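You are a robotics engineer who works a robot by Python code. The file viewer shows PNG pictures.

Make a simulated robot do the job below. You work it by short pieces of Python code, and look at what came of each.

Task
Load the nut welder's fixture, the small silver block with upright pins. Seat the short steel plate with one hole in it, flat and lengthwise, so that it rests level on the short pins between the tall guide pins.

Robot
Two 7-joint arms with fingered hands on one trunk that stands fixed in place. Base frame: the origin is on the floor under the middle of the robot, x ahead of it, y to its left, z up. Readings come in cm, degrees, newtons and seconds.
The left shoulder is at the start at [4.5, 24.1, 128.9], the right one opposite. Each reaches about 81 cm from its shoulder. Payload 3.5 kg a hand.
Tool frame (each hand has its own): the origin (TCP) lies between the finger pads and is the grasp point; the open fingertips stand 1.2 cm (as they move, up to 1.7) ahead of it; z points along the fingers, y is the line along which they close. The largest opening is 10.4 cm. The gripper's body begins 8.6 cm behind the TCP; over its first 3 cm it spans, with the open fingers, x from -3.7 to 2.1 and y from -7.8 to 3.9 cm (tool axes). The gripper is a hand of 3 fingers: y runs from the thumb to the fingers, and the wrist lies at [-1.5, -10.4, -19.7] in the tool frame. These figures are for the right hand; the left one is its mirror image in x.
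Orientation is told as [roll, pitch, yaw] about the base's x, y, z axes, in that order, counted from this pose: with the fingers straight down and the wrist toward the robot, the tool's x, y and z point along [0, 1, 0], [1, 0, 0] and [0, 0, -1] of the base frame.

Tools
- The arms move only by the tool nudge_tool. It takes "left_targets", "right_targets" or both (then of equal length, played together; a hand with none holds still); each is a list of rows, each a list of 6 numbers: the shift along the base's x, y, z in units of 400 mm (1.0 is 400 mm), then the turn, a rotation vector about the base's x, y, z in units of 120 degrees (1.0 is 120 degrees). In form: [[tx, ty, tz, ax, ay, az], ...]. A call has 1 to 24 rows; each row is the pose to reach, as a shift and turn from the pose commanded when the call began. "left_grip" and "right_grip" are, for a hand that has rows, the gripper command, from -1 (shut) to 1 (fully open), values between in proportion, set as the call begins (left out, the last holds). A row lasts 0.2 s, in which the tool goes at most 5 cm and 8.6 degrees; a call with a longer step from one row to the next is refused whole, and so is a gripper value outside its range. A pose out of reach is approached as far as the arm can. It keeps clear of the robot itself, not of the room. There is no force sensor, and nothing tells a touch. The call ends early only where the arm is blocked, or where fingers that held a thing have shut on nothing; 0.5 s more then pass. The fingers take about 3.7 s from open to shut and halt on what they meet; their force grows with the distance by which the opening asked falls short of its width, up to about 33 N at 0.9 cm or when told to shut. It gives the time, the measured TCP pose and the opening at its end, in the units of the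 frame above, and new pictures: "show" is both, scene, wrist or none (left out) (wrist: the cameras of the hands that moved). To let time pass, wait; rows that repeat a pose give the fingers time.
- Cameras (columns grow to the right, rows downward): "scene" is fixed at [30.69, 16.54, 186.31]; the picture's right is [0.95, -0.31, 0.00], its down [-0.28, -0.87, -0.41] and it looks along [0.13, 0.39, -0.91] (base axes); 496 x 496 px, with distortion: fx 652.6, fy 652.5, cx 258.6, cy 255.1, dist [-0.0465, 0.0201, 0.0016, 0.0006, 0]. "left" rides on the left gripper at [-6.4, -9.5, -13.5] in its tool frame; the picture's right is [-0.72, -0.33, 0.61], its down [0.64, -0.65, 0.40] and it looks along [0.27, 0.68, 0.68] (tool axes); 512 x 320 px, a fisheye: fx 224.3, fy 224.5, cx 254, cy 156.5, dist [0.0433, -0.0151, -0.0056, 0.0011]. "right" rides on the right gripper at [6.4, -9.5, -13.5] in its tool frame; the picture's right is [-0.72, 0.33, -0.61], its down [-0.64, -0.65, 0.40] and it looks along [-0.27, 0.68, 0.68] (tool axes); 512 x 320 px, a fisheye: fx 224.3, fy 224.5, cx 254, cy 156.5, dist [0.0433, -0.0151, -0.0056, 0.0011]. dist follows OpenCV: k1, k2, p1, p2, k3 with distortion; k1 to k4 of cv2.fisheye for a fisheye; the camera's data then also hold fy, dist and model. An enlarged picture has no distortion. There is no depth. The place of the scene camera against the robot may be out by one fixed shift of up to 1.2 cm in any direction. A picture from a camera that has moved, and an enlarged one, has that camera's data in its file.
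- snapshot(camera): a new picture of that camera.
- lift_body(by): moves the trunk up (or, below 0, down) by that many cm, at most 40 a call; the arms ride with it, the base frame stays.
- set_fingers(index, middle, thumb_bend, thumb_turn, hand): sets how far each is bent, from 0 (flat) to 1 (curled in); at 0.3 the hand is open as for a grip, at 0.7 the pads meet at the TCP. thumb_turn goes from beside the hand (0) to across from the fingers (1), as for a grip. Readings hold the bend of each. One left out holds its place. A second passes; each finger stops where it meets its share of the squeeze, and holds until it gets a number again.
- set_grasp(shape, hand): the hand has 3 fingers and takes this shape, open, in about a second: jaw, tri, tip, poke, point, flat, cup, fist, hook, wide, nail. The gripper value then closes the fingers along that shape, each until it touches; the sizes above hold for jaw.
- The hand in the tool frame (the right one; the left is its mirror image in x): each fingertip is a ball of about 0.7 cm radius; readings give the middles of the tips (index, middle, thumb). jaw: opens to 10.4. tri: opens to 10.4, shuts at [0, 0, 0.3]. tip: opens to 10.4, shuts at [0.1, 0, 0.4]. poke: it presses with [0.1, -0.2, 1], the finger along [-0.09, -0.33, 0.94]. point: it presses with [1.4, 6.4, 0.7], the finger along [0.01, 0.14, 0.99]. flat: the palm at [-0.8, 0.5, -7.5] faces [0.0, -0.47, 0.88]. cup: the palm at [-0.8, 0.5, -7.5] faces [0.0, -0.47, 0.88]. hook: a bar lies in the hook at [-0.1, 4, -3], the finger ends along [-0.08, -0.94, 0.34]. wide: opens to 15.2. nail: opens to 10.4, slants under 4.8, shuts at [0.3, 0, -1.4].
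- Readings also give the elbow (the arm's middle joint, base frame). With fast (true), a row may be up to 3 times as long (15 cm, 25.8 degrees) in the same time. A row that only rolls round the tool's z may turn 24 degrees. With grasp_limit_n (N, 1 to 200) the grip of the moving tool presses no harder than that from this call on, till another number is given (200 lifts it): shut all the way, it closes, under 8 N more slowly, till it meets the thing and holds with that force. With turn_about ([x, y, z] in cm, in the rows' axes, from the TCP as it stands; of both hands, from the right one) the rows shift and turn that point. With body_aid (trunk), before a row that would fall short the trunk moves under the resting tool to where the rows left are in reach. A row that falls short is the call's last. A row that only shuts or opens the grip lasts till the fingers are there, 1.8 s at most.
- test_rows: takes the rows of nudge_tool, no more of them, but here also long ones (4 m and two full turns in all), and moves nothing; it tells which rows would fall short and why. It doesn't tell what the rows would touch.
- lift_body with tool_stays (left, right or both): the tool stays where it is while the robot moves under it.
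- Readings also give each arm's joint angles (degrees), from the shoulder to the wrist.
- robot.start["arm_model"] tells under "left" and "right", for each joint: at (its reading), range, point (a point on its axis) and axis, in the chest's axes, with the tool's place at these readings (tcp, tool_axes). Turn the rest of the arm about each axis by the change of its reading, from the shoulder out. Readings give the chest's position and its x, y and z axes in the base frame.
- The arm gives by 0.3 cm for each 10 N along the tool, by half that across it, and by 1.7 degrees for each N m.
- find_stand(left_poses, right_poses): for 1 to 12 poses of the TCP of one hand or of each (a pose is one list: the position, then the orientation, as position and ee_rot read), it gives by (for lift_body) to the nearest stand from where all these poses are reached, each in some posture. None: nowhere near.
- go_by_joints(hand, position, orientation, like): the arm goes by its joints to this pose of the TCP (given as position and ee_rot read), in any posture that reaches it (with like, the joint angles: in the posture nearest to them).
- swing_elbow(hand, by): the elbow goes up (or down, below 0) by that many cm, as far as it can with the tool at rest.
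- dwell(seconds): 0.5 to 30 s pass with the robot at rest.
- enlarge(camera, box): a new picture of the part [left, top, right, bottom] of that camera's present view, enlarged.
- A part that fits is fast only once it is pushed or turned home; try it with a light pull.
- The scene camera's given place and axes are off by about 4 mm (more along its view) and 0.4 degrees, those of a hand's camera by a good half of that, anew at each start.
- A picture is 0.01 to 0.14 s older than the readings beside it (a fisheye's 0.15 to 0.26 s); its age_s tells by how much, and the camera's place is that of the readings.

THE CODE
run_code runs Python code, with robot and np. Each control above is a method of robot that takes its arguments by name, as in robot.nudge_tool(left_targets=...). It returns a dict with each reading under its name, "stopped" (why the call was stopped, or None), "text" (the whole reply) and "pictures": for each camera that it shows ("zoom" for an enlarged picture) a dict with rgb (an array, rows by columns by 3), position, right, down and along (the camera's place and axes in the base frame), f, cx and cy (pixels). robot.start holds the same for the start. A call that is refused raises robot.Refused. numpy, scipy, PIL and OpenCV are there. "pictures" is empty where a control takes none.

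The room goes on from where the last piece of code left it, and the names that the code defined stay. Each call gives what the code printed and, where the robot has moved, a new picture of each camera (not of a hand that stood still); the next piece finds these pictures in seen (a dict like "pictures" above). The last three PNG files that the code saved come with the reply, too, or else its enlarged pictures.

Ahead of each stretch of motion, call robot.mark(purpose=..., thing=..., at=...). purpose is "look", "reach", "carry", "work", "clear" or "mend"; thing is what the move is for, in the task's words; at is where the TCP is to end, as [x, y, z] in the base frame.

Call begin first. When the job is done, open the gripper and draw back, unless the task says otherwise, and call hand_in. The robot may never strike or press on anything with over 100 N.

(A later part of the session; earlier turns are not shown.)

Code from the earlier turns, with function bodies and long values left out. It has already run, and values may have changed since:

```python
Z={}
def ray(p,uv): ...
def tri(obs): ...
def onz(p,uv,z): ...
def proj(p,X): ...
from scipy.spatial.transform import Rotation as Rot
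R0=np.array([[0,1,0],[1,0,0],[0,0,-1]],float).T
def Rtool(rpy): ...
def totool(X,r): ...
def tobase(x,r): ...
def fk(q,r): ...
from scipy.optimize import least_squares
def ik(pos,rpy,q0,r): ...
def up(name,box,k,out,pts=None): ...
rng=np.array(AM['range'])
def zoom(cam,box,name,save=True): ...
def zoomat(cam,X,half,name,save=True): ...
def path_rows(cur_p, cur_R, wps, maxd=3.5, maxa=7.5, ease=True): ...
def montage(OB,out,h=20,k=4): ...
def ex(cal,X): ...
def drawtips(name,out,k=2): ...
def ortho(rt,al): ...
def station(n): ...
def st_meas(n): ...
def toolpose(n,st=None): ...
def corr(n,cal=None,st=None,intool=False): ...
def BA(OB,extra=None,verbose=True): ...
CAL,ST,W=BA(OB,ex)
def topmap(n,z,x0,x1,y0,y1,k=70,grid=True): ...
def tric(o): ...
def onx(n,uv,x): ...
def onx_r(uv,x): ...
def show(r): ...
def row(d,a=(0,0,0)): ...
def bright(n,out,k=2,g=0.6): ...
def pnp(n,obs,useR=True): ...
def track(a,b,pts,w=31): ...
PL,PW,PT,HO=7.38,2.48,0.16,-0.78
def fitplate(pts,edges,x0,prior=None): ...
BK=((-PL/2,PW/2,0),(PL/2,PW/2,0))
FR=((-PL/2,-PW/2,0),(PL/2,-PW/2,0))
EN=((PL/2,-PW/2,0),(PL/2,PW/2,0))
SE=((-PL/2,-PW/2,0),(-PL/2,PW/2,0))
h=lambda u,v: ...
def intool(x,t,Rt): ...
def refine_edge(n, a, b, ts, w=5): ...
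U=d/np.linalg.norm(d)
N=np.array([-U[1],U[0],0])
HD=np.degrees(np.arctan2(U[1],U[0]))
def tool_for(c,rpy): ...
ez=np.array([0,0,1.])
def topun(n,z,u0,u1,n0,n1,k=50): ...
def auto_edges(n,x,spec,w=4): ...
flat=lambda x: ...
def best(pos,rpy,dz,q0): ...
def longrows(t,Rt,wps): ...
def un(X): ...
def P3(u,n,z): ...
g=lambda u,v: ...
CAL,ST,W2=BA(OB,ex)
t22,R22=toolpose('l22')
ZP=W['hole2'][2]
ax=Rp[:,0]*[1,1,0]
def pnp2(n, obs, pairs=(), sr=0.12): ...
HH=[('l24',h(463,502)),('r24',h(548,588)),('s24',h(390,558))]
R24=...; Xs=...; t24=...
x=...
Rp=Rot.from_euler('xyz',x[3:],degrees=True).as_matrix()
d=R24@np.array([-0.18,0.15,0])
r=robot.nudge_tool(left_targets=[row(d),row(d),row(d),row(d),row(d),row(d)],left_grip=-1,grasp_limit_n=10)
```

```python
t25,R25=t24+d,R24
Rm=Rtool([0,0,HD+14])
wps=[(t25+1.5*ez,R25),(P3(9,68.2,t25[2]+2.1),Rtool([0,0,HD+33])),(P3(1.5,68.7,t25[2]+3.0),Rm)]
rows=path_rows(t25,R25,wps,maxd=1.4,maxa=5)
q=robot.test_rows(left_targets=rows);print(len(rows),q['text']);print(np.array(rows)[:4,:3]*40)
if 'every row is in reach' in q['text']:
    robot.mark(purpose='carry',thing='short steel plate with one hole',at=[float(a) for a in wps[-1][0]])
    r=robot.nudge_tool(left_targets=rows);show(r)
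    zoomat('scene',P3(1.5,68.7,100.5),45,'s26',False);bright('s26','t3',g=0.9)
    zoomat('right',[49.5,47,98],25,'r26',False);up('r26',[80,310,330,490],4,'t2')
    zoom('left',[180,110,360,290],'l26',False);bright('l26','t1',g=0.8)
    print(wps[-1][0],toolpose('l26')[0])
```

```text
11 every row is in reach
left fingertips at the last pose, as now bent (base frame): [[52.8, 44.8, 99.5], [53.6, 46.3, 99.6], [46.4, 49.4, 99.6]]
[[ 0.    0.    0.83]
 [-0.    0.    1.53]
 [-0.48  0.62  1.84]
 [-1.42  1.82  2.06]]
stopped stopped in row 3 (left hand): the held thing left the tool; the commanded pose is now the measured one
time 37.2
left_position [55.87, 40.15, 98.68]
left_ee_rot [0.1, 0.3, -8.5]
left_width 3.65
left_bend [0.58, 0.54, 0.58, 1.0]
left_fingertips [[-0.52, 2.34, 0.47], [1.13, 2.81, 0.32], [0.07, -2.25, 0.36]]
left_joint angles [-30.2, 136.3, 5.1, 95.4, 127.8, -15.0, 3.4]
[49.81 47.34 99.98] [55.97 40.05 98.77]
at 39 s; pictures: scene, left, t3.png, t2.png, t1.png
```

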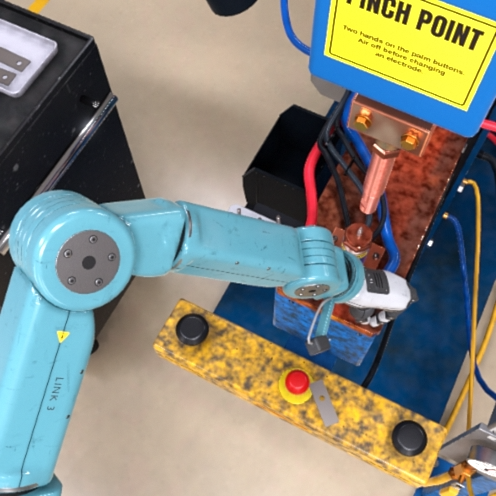

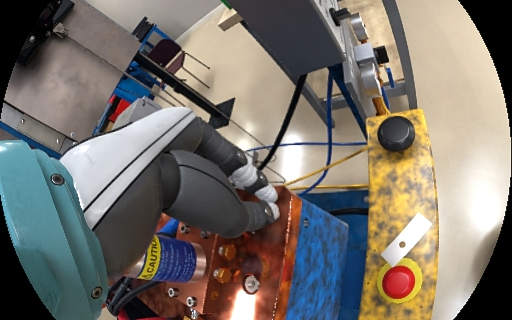

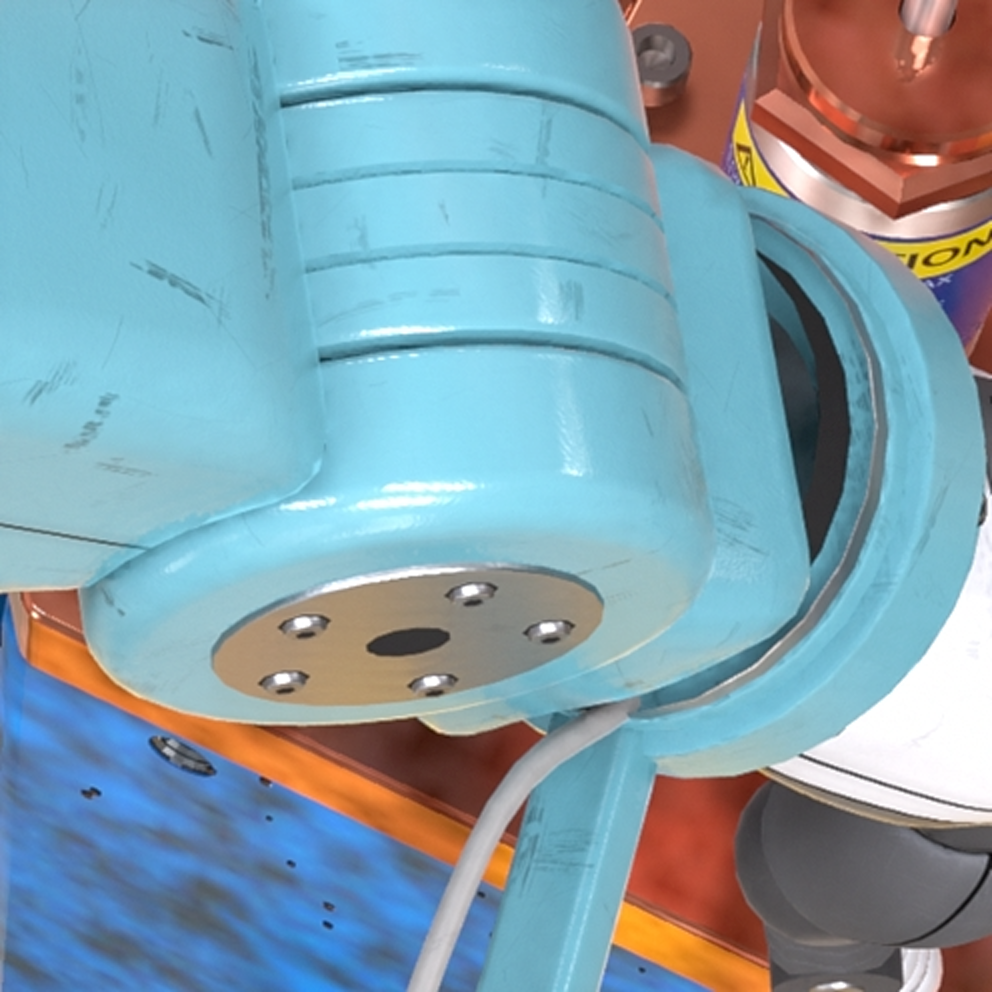

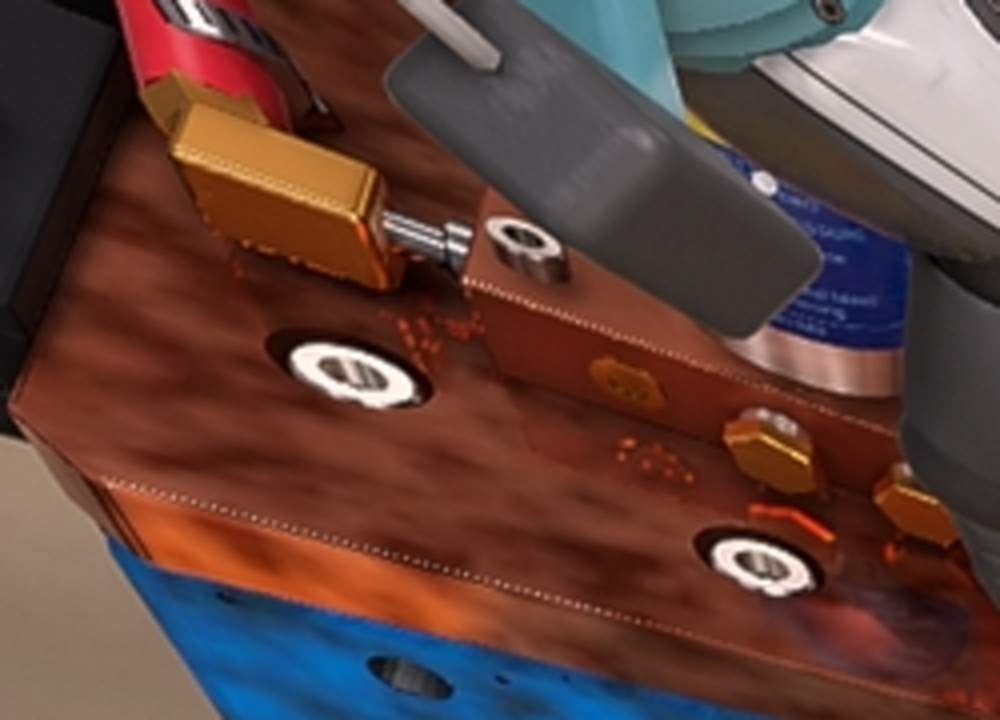

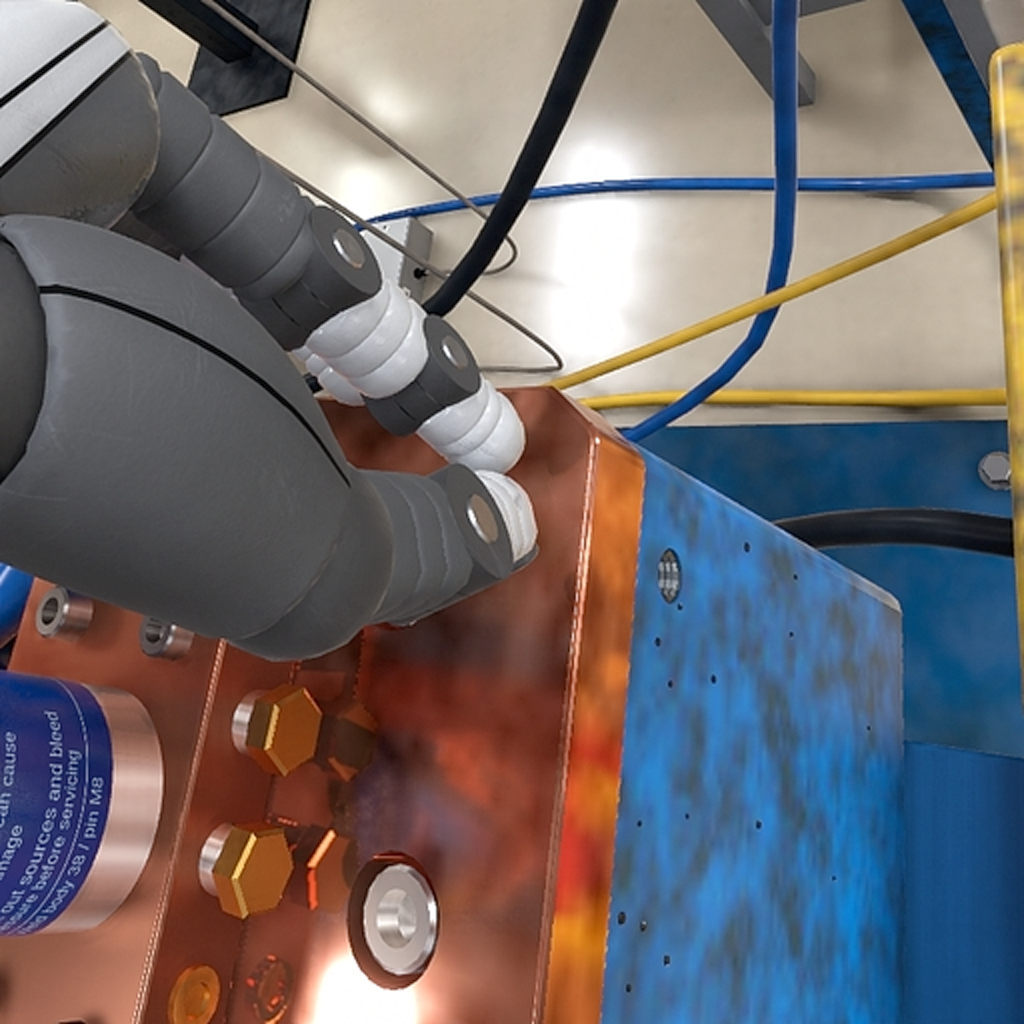

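```python
r=robot.snapshot(camera='left') if 'left_position' in robot.snapshot(camera='left') else r
print(r['text'][:600])
zoom('scene',[272,355,355,438],'s27',False);bright('s27','t1',g=0.9)
zoom('left',[355,205,455,305],'l27',False);bright('l27','t2',g=0.9)
zoom('right',[35,105,105,175],'r27',False);bright('r27','t3',g=0.9)
```

```text
time: 37.2
left_position: [55.87, 40.15, 98.68]
left_ee_rot: [0.1, 0.3, -8.5]
left_width: 3.65
left_shape: jaw
left_bend: [0.58, 0.54, 0.58, 1.0]
left_fingertips: [[-0.52, 2.34, 0.47], [1.13, 2.81, 0.32], [0.07, -2.25, 0.36]]
left_joint angles: [-30.2, 136.3, 5.1, 95.4, 127.8, -15.0, 3.4]
left_elbow: [22.85, 44.6, 134.39]
right_position: [40.24, 7.28, 116.97]
right_ee_rot: [0.0, 0.0, 0.0]
right_width: 10.35
right_shape: jaw
right_bend: [0.3, 0.3, 0.3, 0.97]
right_fingertips: [[0.62, 5.84, 0.32], [-1.07, 5.87, 0.4], [-0.01, -5.89, 0.19]]
right_joint angles: [125.7, 1.1, -80.2, 100.3, -97.5, 101
at 39 s; pictures: t1.png, t2.png, t3.png
```

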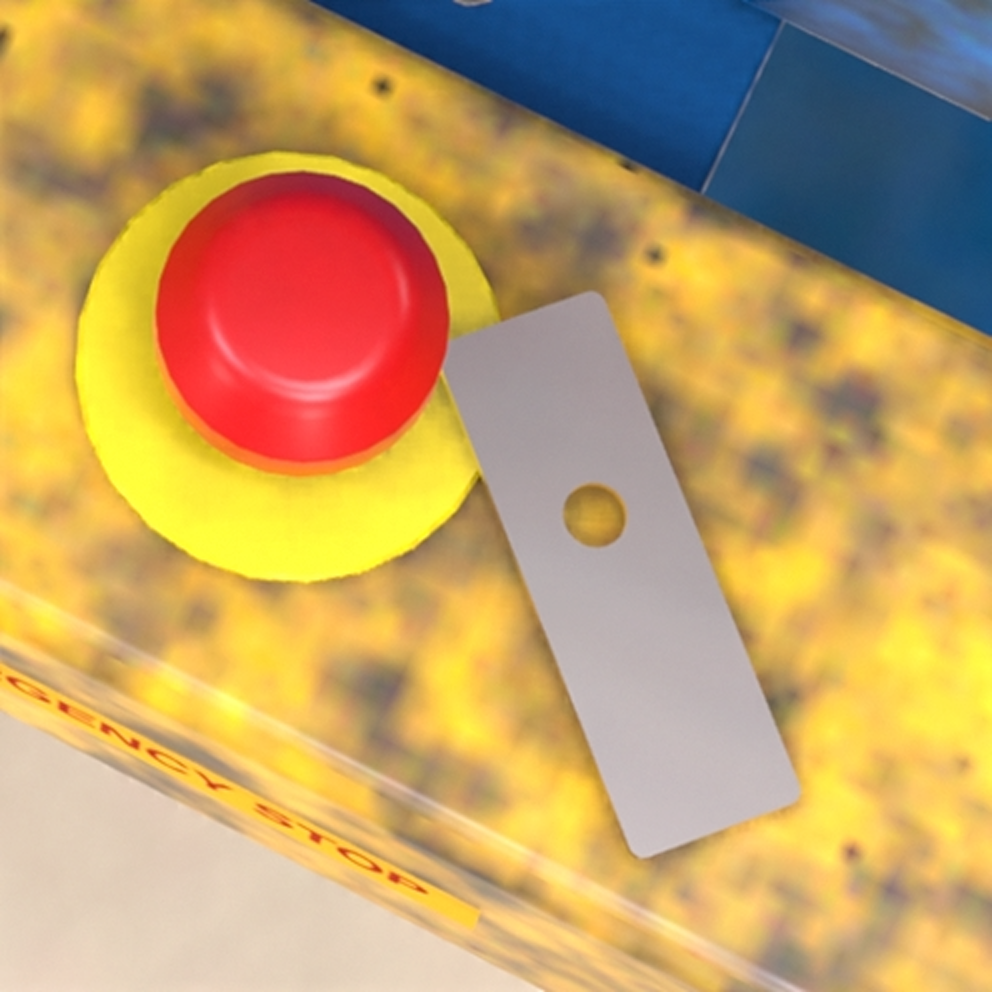

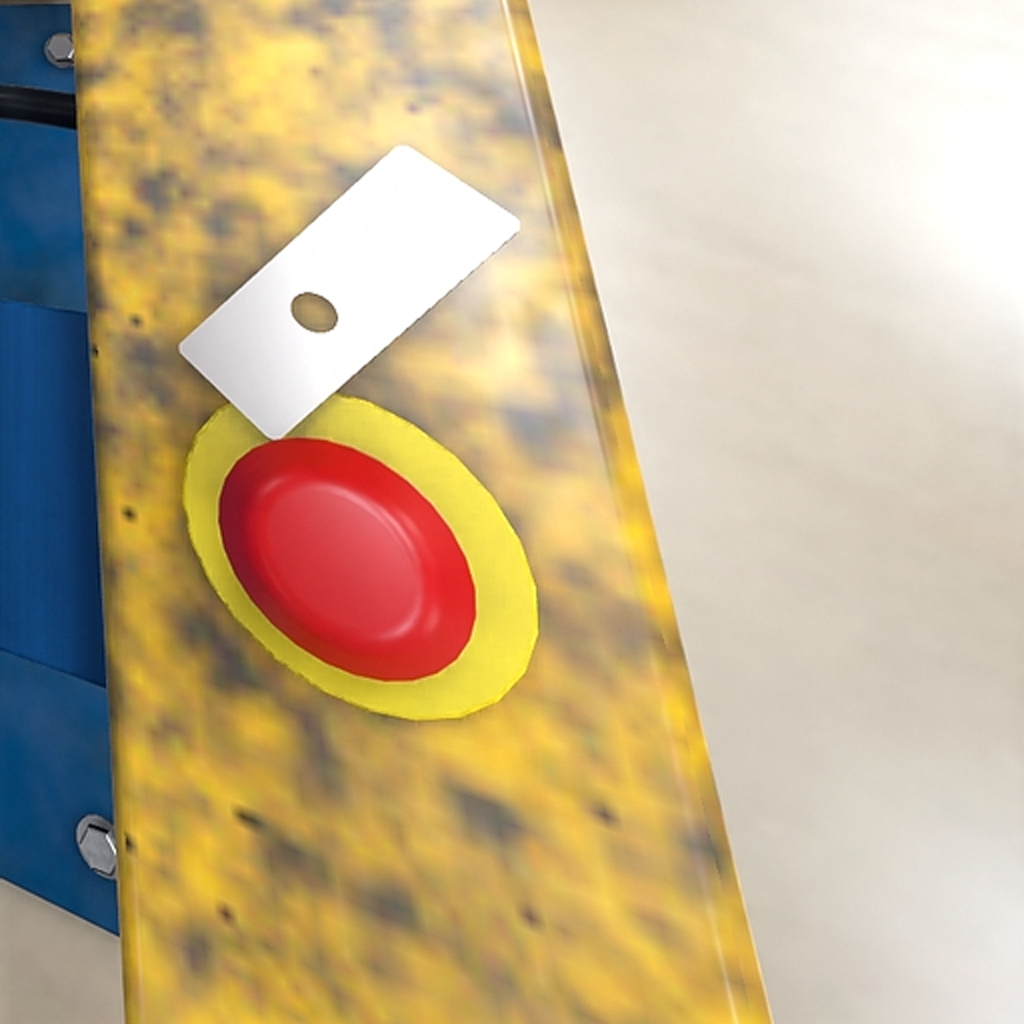

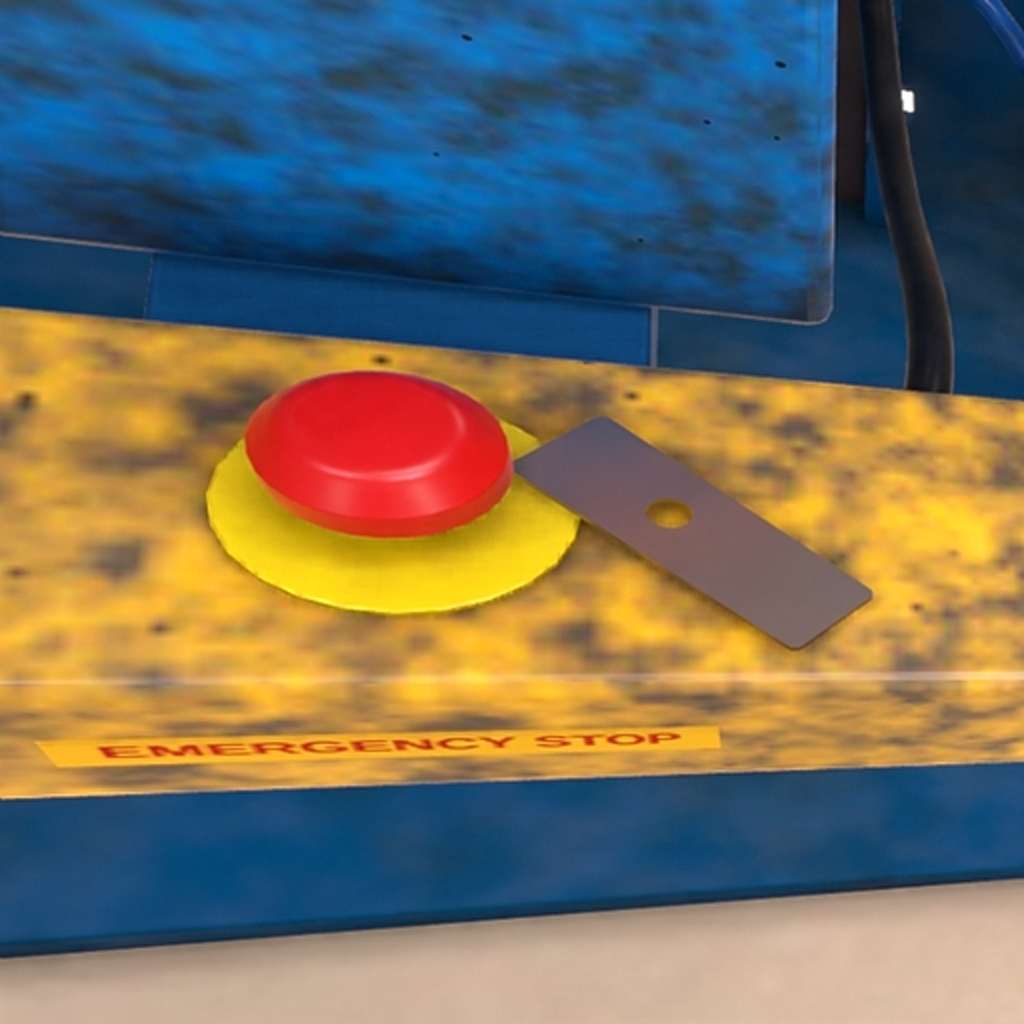

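```python
pnp('r26',[('r26',W['boltM'],(80+763.5/4-.5,310+565.5/4-.5)),('r26',W['bolt_blk'],(80+523.5/4-.5,310+237.5/4-.5)),('r26',W['boltL'],(80+351.5/4-.5,310+372.5/4-.5))])
HH=[('l27',h(314,312)),('r27',h(669,513)),('s27',h(595,515))]
prs=[HH,[('l27',h(129,513)),('r27',h(381,359)),('s27',h(382,86))],[('l27',h(136,321)),('r27',h(632,395)),('s27',h(655,255))],[('l27',h(414,106)),('r27',h(916,607)),('s27',h(852,852))],[('l27',h(338,558)),('r27',h(375,424)),('s27',h(308,297))]]
t27,R27,Xs=pnp2('l26',[('l26',W['boltM'],h(399,917)),('l26',W['bolt_blk2'],h(156,633)),('l26',W['sock'],h(194,996))],prs)
print(Xs,[un(X) for X in Xs])
x=np.r_[Xs[0]+[0,-0.78,0],0,0,-87]
for w in (8,2.5):
    ED=auto_edges('l27',x,[(FR,[.3,.6,.9]),(BK,[.1,.5,.9]),(SE,[.5,.8]),(EN,[.2,.8])],w)+auto_edges('s27',x,[(FR,[.3,.7,.9]),(BK,[.1,.5,.9]),(SE,[.5,.8]),(EN,[.2,.8])],w)+auto_edges('r27',x,[(BK,[.1,.5,.9]),(FR,[.3,.6,.9]),(SE,[.5,.8]),(EN,[.2,.8])],w)
    x=fitplate([(corr(n),(HO,0,0),uv,0.7) for n,uv in HH],ED,x)
X27=x;Rp=Rot.from_euler('xyz',x[3:],degrees=True).as_matrix();print(un(x[:3]),un(Rp[:,2]))
ES=Xs[4];print('estop in plate frame',Rp.T@(ES-x[:3]))
for uv in [(157,320),(449,320),(303,472)]:print(Rp.T@(onz(corr('s27'),h(*uv),ES[2]-0.9)-x[:3]))
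for uv in [(320,5),(985,332),(5,590),(760,960)]:print('bar edge',un(onz(corr('s27'),h(*uv),x[2]-0.17)))
print('lower arm bottom',[un(tric(o)[0]) for o in [[('r27',h(833,312)),('l26',h(900,600))]]])
up('s27',[0,0,496,496],2,'t1',[proj(corr('s27'),x[:3]+Rp@c) for c in BK+FR])
zoom('right',[170,0,310,140],'panel')
```

```text
pnp [ 40.26   7.3  117.  ] [ 0.01  0.04  0.01  0.01 -0.   -0.  ] [-0.57 -0.05  0.07  0.06  0.37 -0.12]
pnp [55.9  40.02 98.82] [-0.07 -0.02  0.04  0.07  0.07 -0.07] [-0.89  0.97  0.51 -2.3   0.43  0.82  0.1   0.16  0.12  0.04  0.07 -0.09
  0.48  0.44 -0.07  0.32  0.56 -0.35  0.37 -0.02 -0.29  0.21  0.33 -0.21
  0.02  0.76  0.5  -0.56  0.02  0.23 -0.69 -0.77 -0.71 -0.68 -0.52  0.99]
[[48.09 34.49 80.53]
 [47.38 41.13 80.22]
 [50.19 37.7  80.2 ]
 [49.87 29.19 80.24]
 [44.83 37.77 84.2 ]] [array([ 9.41, 58.43, 80.53]), array([ 4.19, 62.6 , 80.22]), array([ 8.62, 62.18, 80.2 ]), array([14.42, 55.96, 80.24]), array([ 4.79, 58.43, 84.2 ])]
plate [ 48.11  33.7   80.52  -0.41   2.49 -87.83] sd [0.01 0.01 0.05 1.9  0.82 0.24] rms 0.4363768848039027
plate [ 48.11  33.7   80.53  -0.35   2.22 -87.87] sd [0.01 0.01 0.05 1.9  0.81 0.23] rms 0.4626659828256055
[ 9.99 57.88 80.53] [ 0.03 -0.02  1.  ]
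estop in plate frame [-4.33 -3.15  3.48]
[-4.91 -5.02  2.55]
[-3.56 -1.32  2.62]
[-2.32 -3.92  2.66]
bar edge [ 2.91 63.2  80.36]
bar edge [13.14 63.25 80.36]
bar edge [ 2.66 53.83 80.36]
bar edge [13.9  54.08 80.36]
lower arm bottom [array([12.6 , 66.78, 78.42])]
at 39 s; pictures: t1.png, panel.png
```

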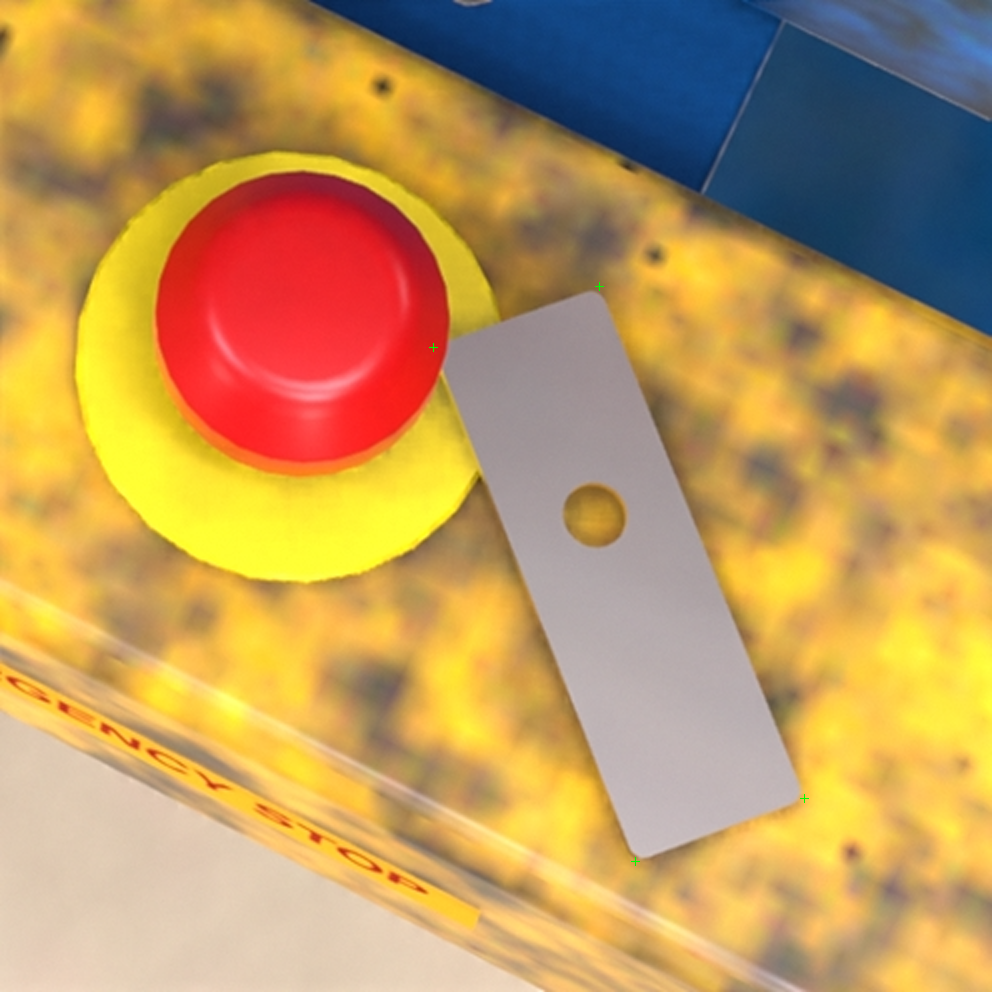

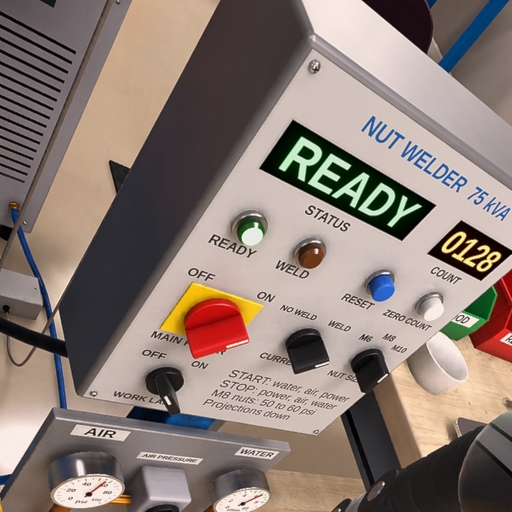

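```python
Rg=Rtool([0,-1.5,X27[5]+90])
tg=X27[:3]-Rg@[-0.1,-0.06,-0.85];print(tg)
wps=[(P3(10.6,61,98.3),[0,0,-4]),(P3(10.3,58,92),[0,-1,1]),(tg+4*ez,Rg),(tg+1.2*ez,Rg)]
rows=path_rows(t27,R27,wps,maxd=3,maxa=6)
q=robot.test_rows(left_targets=rows);print(len(rows),q['text'],q.keys())
print(robot.test_rows(left_targets=longrows(t27,R27,[(P3(10.3,58,96),[0,0,0]),(tg,[0,0,2]),(P3(11,58,99),[0,0,20]),(P3(0,68,102),[0,0,45]),(P3(-11.4,71.4,104),[0,0,45]),(P3(-11.4,71.4,99.6),[0,0,45])]))['text'])
def ikz(pos,rpy,zel,q0):
    def f(q):
        p,Rm,pts=fk(q,r)
        return np.r_[p-pos,30*Rot.from_matrix(Rm@Rtool(rpy).T).as_rotvec(),0.1*(pts[3][2]-zel),0.001*(q-q0)]
    q=least_squares(f,q0).x;return q,fk(q,r)[2][3]
q=np.array(r['left_joint angles'])
for s in np.linspace(0,1,6):
    q=ik(t27+(tg-t27)*s,[0,0,-8.5+10.5*s],q,r);print('min-norm',q,fk(q,r)[2][3])
for zel in [124,120,116,112,108,104]:
    q,e=ikz(tg,[0,0,2],zel,q);print(zel,q,e)
q=np.array(r['left_joint angles'])
for zel in [130,126,122,118,114]:
    q,e=ikz(t27,[0,0,-8.5],zel,q);print('now',zel,q,e)
```

```text
[48.19 33.8  79.68]
11 every row is in reach
left fingertips at the last pose, as now bent (base frame): [[48.8, 33.3, 80.3], [50.8, 35.1, 80.4], [47.7, 33.9, 80.4]] dict_keys(['stopped', 'text', 'every row is in reach', 'left fingertips at the last pose, as now bent (base frame)', 'pictures'])
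every row is in reach
left fingertips at the last pose, as now bent (base frame): [[43.5, 58.4, 99.0], [43.7, 61.1, 99.1], [42.2, 58.1, 99.2]]
min-norm [-29.74 136.3    4.95  95.79 127.84 -14.85   3.58] [ 22.71  44.77 134.28]
min-norm [-32.85 144.48  -3.19 101.47 131.48  -1.12   8.03] [ 25.16  41.77 135.28]
min-norm [-38.4  152.28  -8.37 105.77 138.8   11.43   8.63] [ 28.15  38.51 134.88]
min-norm [-45.01 157.92 -10.49 108.71 146.49  21.58   7.68] [ 30.86  35.93 133.09]
min-norm [-52.1  161.9  -10.63 110.28 153.58  29.89   6.52] [ 33.11  33.99 130.41]
min-norm [-59.47 164.86  -9.56 110.46 160.    36.79   5.58] [ 34.85  32.45 127.14]
124 [-66.89 187.13 -27.46 110.46 150.23  47.8   39.76] [ 36.7   21.68 124.04]
120 [-75.04 198.97 -40.39 110.46 149.29  55.57  56.61] [ 36.16  16.06 120.02]
116 [-83.84 206.71 -52.51 110.46 150.43  61.63  68.79] [ 34.87  12.59 116.01]
112 [-93.69 211.93 -65.12 110.46 152.57  66.79  79.3 ] [ 33.15  10.37 112.01]
108 [-104.61  214.93  -78.57  110.46  155.43   71.31   89.2 ] [ 31.07   9.15 108.01]
104 [-116.34  215.65  -92.79  110.46  159.     75.31   99.11] [ 28.66   8.85 104.01]
now 130 [-34.03 124.06  20.6   95.79 101.72 -27.2   19.34] [ 20.86  48.53 130.02]
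now 126 [-43.52 115.66  38.29  95.79  91.23 -37.47  21.52] [ 19.87  50.52 126.02]
now 122 [-60.87 110.07  62.86  95.8   83.84 -46.82  20.92] [ 19.35  51.56 122.03]
now 118 [-85.99 108.41  94.85  95.8   77.49 -55.71  19.05] [ 19.21  51.82 118.05]
now 114 [-109.55  111.38  125.37   95.8    71.28  -64.5    16.22] [ 19.44  51.33 114.03]
at 39 s; pictures: scene, left
```

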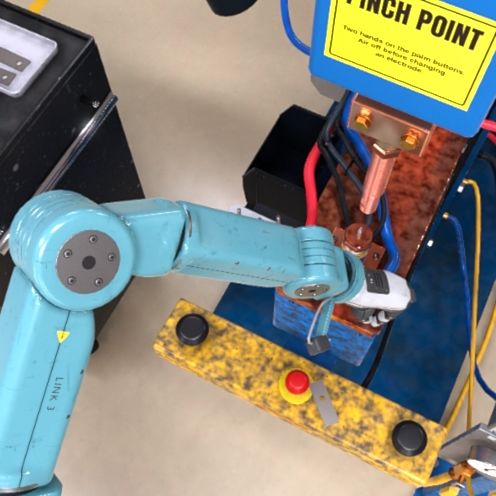

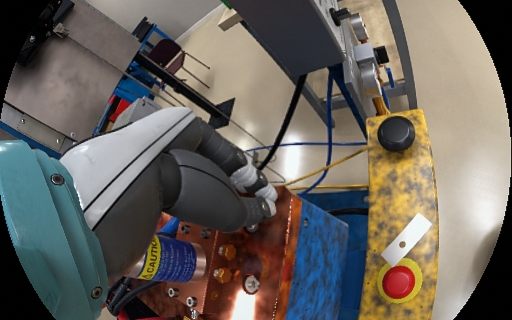

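```python
def manifold(pos,rpy,dz=0):
    rr=dict(r);a=np.radians(-0.4*dz)
    rr['chest position']=np.array(r['chest position'])+[-0.24*dz,0,dz];rr['chest axes']=(Rot.from_rotvec([0,a,0]).as_matrix()@np.array(r['chest axes']).T).T
    out=[]
    for q0 in ([-30,120,30,100,80,-40,20.],[70,55,-70,100,60,-50,30.]):
        def f(q):
            p,Rm,_=fk(q,rr);m=np.minimum(q-rng[:,0],rng[:,1]-q)
            return np.r_[p-pos,30*Rot.from_matrix(Rm@Rtool(rpy).T).as_rotvec(),0.1*np.exp(-m/20)]
        q=least_squares(f,q0).x;out.append((q,round(np.minimum(q-rng[:,0],rng[:,1]-q).min(),1),fk(q,rr)[2][3]))
    return out
for dz in [0,-10,-20]:
    for pos,y in [(tg,2),(tg,45),(tg+[0,0,1.7],-45),(P3(10,58,99),20),(P3(-11.4,71.4,99.6),45)]:
        o=manifold(pos,[0,0,y],dz);print(dz,pos,y,'|',*o[0],'|',*o[1])
```

```text
0 [48.19 33.8  79.68] 2 | [-61.68 133.6   16.61 110.47   9.27 -33.2  125.24] 4.3 [ 28.01  45.38 123.5 ] | [ 45.18  67.22 -64.56 110.47  30.54 -50.98  60.25] 33.5 [ 16.46  50.91 108.19]
0 [48.19 33.8  79.68] 45 | [-67.41 143.    26.63 109.67  42.73 -59.49 142.79] -1.4 [ 31.69  41.23 122.43] | [ 72.99  56.89 -96.81 109.67  30.07 -80.98 112.71] 34.0 [ 23.92  47.81 110.36]
0 [48.19 33.8  81.38] -45 | [-58.62 130.14  14.03  96.15  30.62  11.61  61.54] 7.4 [ 26.43  46.72 124.02] | [ 43.26  67.29 -53.44  96.14  87.26 -43.06 -29.66] 47.9 [ 16.32  51.04 108.4 ]
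0 [48.2  33.77 99.  ] 20 | [-33.65 118.37  32.29 125.37  59.85 -60.93  88.86] 18.6 [ 19.23  49.92 128.76] | [102.02  72.58 -94.37 125.37  54.76 -78.78  76.74] 18.6 [ 18.73  52.03 119.26]
0 [42.63 58.4  99.6 ] 45 | [ 49.63  99.77 -46.68 107.38  62.32 -64.36  64.86] 36.6 [  6.43  54.19 122.26] | [ 49.63  99.77 -46.68 107.38  62.32 -64.36  64.86] 36.6 [  6.43  54.19 122.26]
-10 [48.19 33.8  79.68] 2 | [-36.36 115.42  19.4  125.61  38.17 -41.32  86.77] 18.4 [ 21.48  50.94 115.67] | [ 65.86  78.42 -69.82 125.61  43.53 -59.54  60.03] 18.4 [ 16.96  53.11 104.19]
-10 [48.19 33.8  79.68] 45 | [-48.25 129.44  32.69 125.1   50.56 -71.66 128.86] 17.6 [ 28.24  46.42 116.52] | [ 100.02   63.97 -107.12  125.1    43.12  -88.48  113.  ] 18.9 [ 25.02  50.   107.12]
-10 [48.19 33.8  81.38] -45 | [-33.32 110.49  20.36 110.15 116.01 -25.65 -30.74] 32.7 [ 19.43  52.01 114.69] | [ 56.28  78.71 -52.83 110.15  92.06 -50.07 -20.9 ] 33.8 [ 16.28  53.24 103.9 ]
-10 [48.2  33.77 99.  ] 20 | [-15.42 113.74  40.02 126.75  77.03 -74.05  75.84] 17.3 [ 17.69  50.98 119.79] | [127.37  73.39 -96.35 126.75  71.18 -88.81  71.6 ] 17.3 [ 19.76  52.2  113.09]
-10 [42.63 58.4  99.6 ] 45 | [ 51.57 107.36 -30.73 107.63  75.57 -73.52  56.36] 36.4 [  6.42  53.33 115.96] | [ 51.57 107.36 -30.73 107.63  75.57 -73.52  56.36] 36.4 [  6.42  53.33 115.96]
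-20 [48.19 33.8  79.68] 2 | [ -8.93 101.61  22.26 133.71  63.01 -59.06  61.62] 10.3 [ 17.15  53.43 103.74] | [ 90.73  84.87 -71.7  133.7   61.49 -70.3   55.09] 10.3 [17.18 53.9  97.83]
-20 [48.19 33.8  79.68] 45 | [-26.83 120.9   37.56 133.54  64.7  -82.21 116.26] 10.5 [ 24.95  49.09 109.3 ] | [ 128.36   67.79 -112.78  133.54   59.74  -95.39  109.34] 10.5 [ 24.96  51.03 102.61]
-20 [48.19 33.8  81.38] -45 | [ -8.08  98.44  24.39 116.93 108.28 -51.05 -19.14] 27.1 [ 16.4   53.77 102.43] | [ 78.87  85.44 -56.06 116.93 100.83 -61.23 -15.96] 27.1 [16.7  53.98 97.63]
-20 [48.2  33.77 99.  ] 20 | [  3.29 118.02  42.22 120.18  93.77 -82.11  66.43] 23.8 [ 17.3   49.83 113.4 ] | [ 145.02   69.45  -91.28  120.18   84.57 -100.39   66.17] 14.6 [ 22.09  51.34 106.68]
-20 [42.63 58.4  99.6 ] 45 | [ 47.85 114.7  -11.76 100.54  87.91 -81.88  47.76] 32.3 [  7.75  51.76 110.13] | [ 47.85 114.7  -11.76 100.54  87.91 -81.88  47.76] 32.3 [  7.75  51.76 110.13]
at 39 s; pictures: none, as the robot has not moved
```

```python
robot.mark(purpose='mend',thing='short steel plate with one hole',at=[float(tg[0]),float(tg[1]),87.5])
r=robot.set_grasp(shape='nail',hand='left')
rows=path_rows(t27,R27,[(P3(10.8,63,98.8),[0,0,-4]),([tg[0],tg[1],97.5],Rg)],maxd=3,maxa=6)
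r=robot.nudge_tool(left_targets=rows,left_grip=2*3.5/10.4-1,grasp_limit_n=5);show(r)
if r['stopped'] is None and np.array(r['left_position'])@N<58.6:
    r=robot.lift_body(by=-10);print(r['text'])
zoomat('scene',X27[:3],45,'s28',False);bright('s28','t3',g=0.9)
zoomat('right',X27[:3]+2*ez,35,'r28',False);bright('r28','t2',g=0.8)
zoomat('left',X27[:3],70,'l28',False);bright('l28','t1',g=0.8)
```

```text
stopped None
time 42.0
left_position [48.09, 33.89, 97.51]
left_ee_rot [-0.2, -1.8, 2.2]
left_width 3.67
left_bend [0.68, 0.93, 0.44, 1.0]
left_fingertips [[-0.21, 2.46, -1.37], [0.94, -0.4, -4.75], [-0.17, -2.68, -1.45]]
left_joint angles [-21.3, 127.9, 7.6, 124.7, 52.8, -32.5, 85.3]
time: 43.8
left_position: [48.25, 33.83, 87.47]
left_ee_rot: [-0.2, -1.6, 2.0]
left_width: 3.55
left_shape: nail
left_bend: [0.68, 0.93, 0.47, 1.0]
left_fingertips: [[-0.17, 2.38, -1.4], [0.93, -0.39, -4.74], [-0.17, -2.62, -1.43]]
left_joint angles: [-11.1, 110.2, 12.0, 132.1, 54.6, -47.6, 72.2]
left_elbow: [17.58, 52.38, 117.24]
right_position: [40.35, 7.24, 107.23]
right_ee_rot: [0.1, -0.3, 0.0]
right_width: 10.35
right_shape: jaw
right_bend: [0.3, 0.3, 0.3, 0.97]
right_fingertips: [[0.62, 5.84, 0.32], [-1.07, 5.87, 0.4], [-0.01, -5.89, 0.19]]
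right_joint angles: [132.7, 0.1, -77.6, 105.2, -94.8, 103.9, -76.4]
right_elbow: [36.6, -21.34, 123.59]
trunk travel left (down, up): [-18.4, 57.0]
chest position: [8.5, -0.03, 109.13]
chest axes: [[0.9714, 0.0001, -0.2376], [0.0, 1.0, 0.0002], [0.2376, -0.0002, 0.9714]]
at 44 s; pictures: scene, right, left, t3.png, t2.png, t1.png
```

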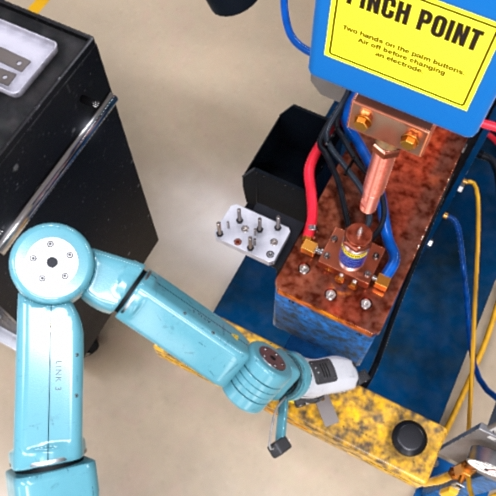

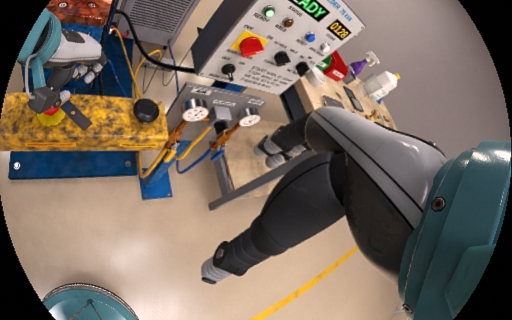

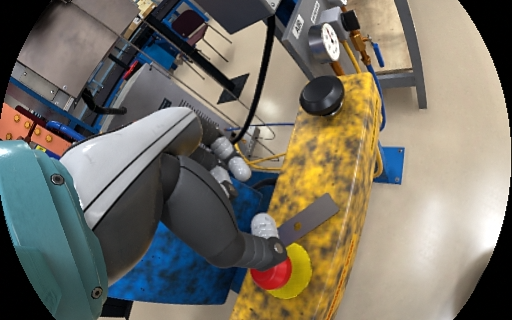

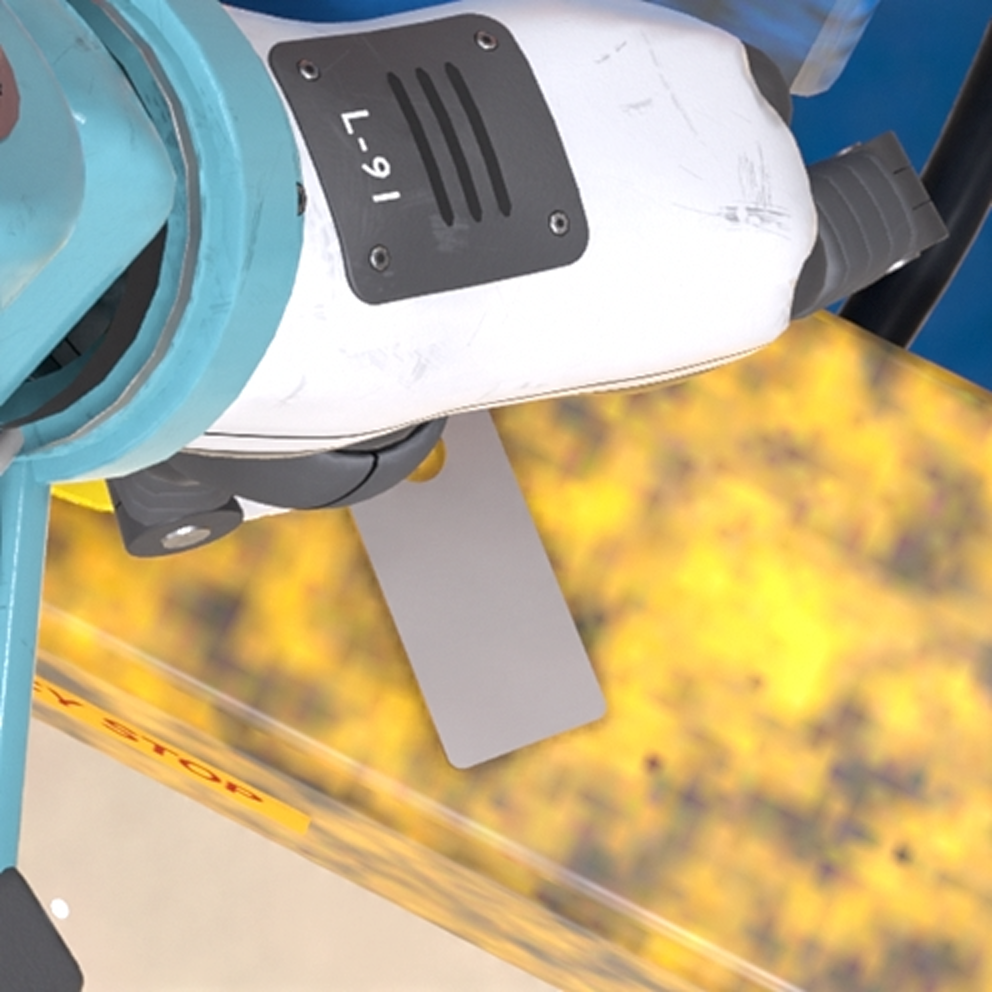

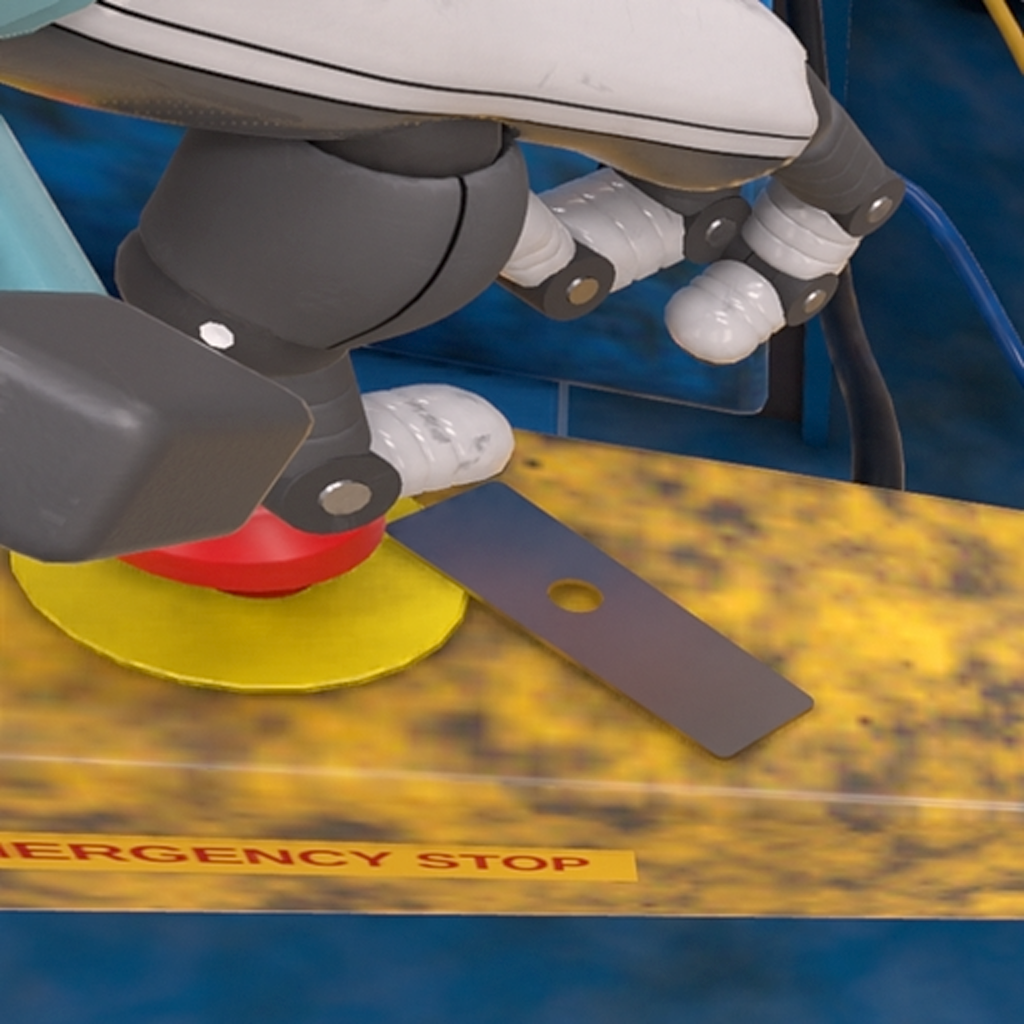

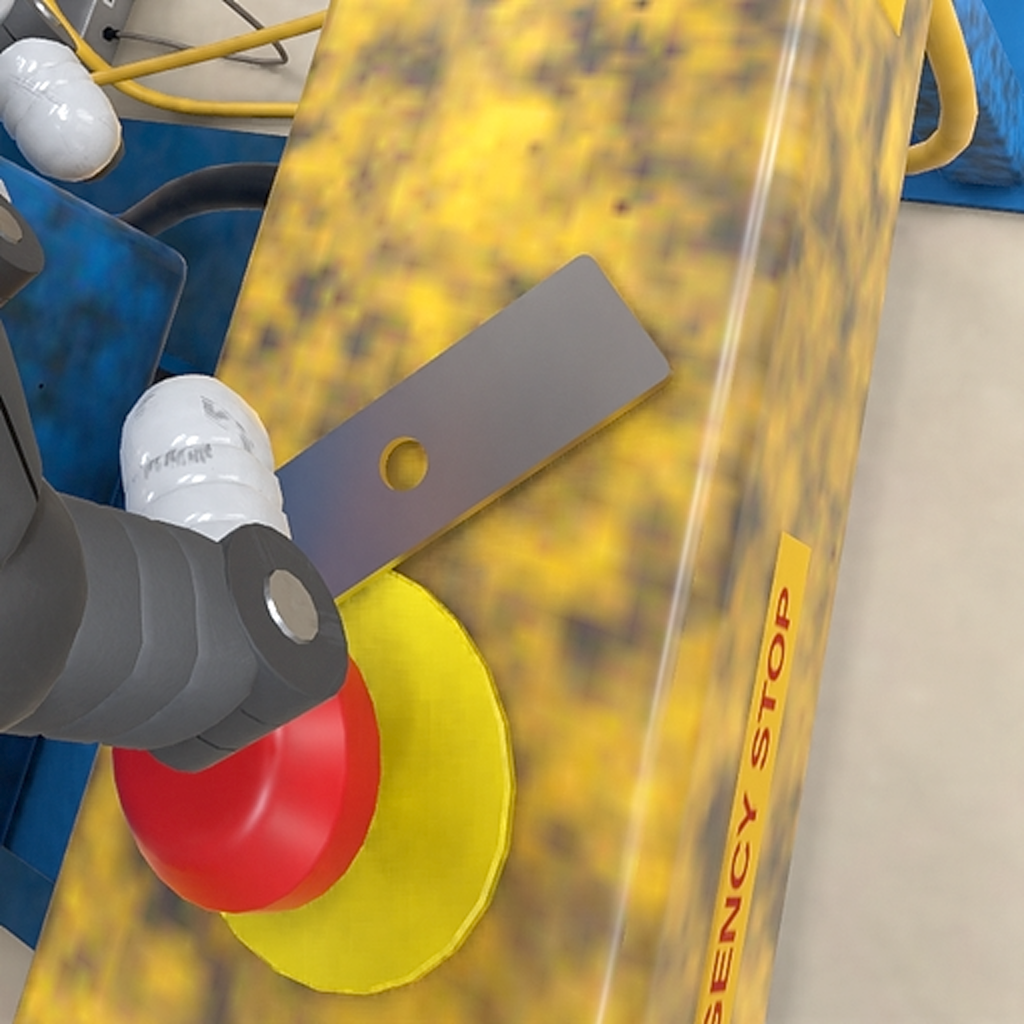

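```python
M27=dict(zip(['hole','d1','d2','d3','es'],Xs))
pnp('r28',[('r28',M27['hole'],h(575,595)),('r28',M27['d2'],h(532,463)),('r28',M27['d3'],h(864,720))])
t28,R28,Xq=pnp2('l28',[('l28',M27['hole'],h(404,463)),('l28',M27['d3'],h(622,206))],[[('l28',h(293,607)),('r28',h(347,498)),('s28',h(187,537))],[('l28',h(615,56)),('r28',h(989,718)),('s28',h(903,854))]][:1])
print(Rot.from_matrix(R28@R0.T).as_euler('xyz',degrees=True),'estop in tool at grasp',Rg.T@(M27['es']-tg))
tg1=tg.copy();tg1[2]=80.35
rows=path_rows(t28,R28,[(tg1+2.5*ez,Rg),(tg1,Rg)],maxd=1.6)
print(tg1-t28)
if np.linalg.norm((tg1-t28)[:2])<0.6:
    robot.mark(purpose='mend',thing='short steel plate with one hole',at=[float(a) for a in tg1])
    r=robot.nudge_tool(left_targets=rows);show(r)
    zoomat('scene',X27[:3],45,'s29',False);bright('s29','t3',g=0.9)
    zoomat('right',X27[:3]+2*ez,28,'r29',False);bright('r29','t2',g=0.8)
    zoom('left',[190,110,350,270],'l29',False);bright('l29','t1',g=0.8)
```

```text
pnp [ 40.23   7.21 107.11] [-0.05 -0.03 -0.08 -0.03  0.02  0.02] [ 0.07  0.29 -0.05  0.39 -0.11 -0.54]
pnp [48.26 33.75 87.53] [ 0.01  0.   -0.08  0.04 -0.14  0.06] [-0.46 -0.34 -1.11 -0.52  0.93  0.51 -1.04 -1.24  1.91  0.3 ]
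[-0.21 -1.82  2.08] estop in tool at grasp [ 4.09 -3.09 -4.6 ]
[-0.06  0.05 -7.18]
stopped None
time 45.2
left_position [48.2, 33.91, 80.3]
left_ee_rot [0.0, -1.1, 2.0]
left_width 3.55
left_bend [0.68, 0.93, 0.47, 1.0]
left_fingertips [[-0.17, 2.38, -1.4], [0.93, -0.39, -4.74], [-0.17, -2.62, -1.43]]
left_joint angles [-31.8, 110.9, 18.0, 128.9, 36.5, -43.9, 84.7]
at 45 s; pictures: scene, left, t3.png, t2.png, t1.png
```

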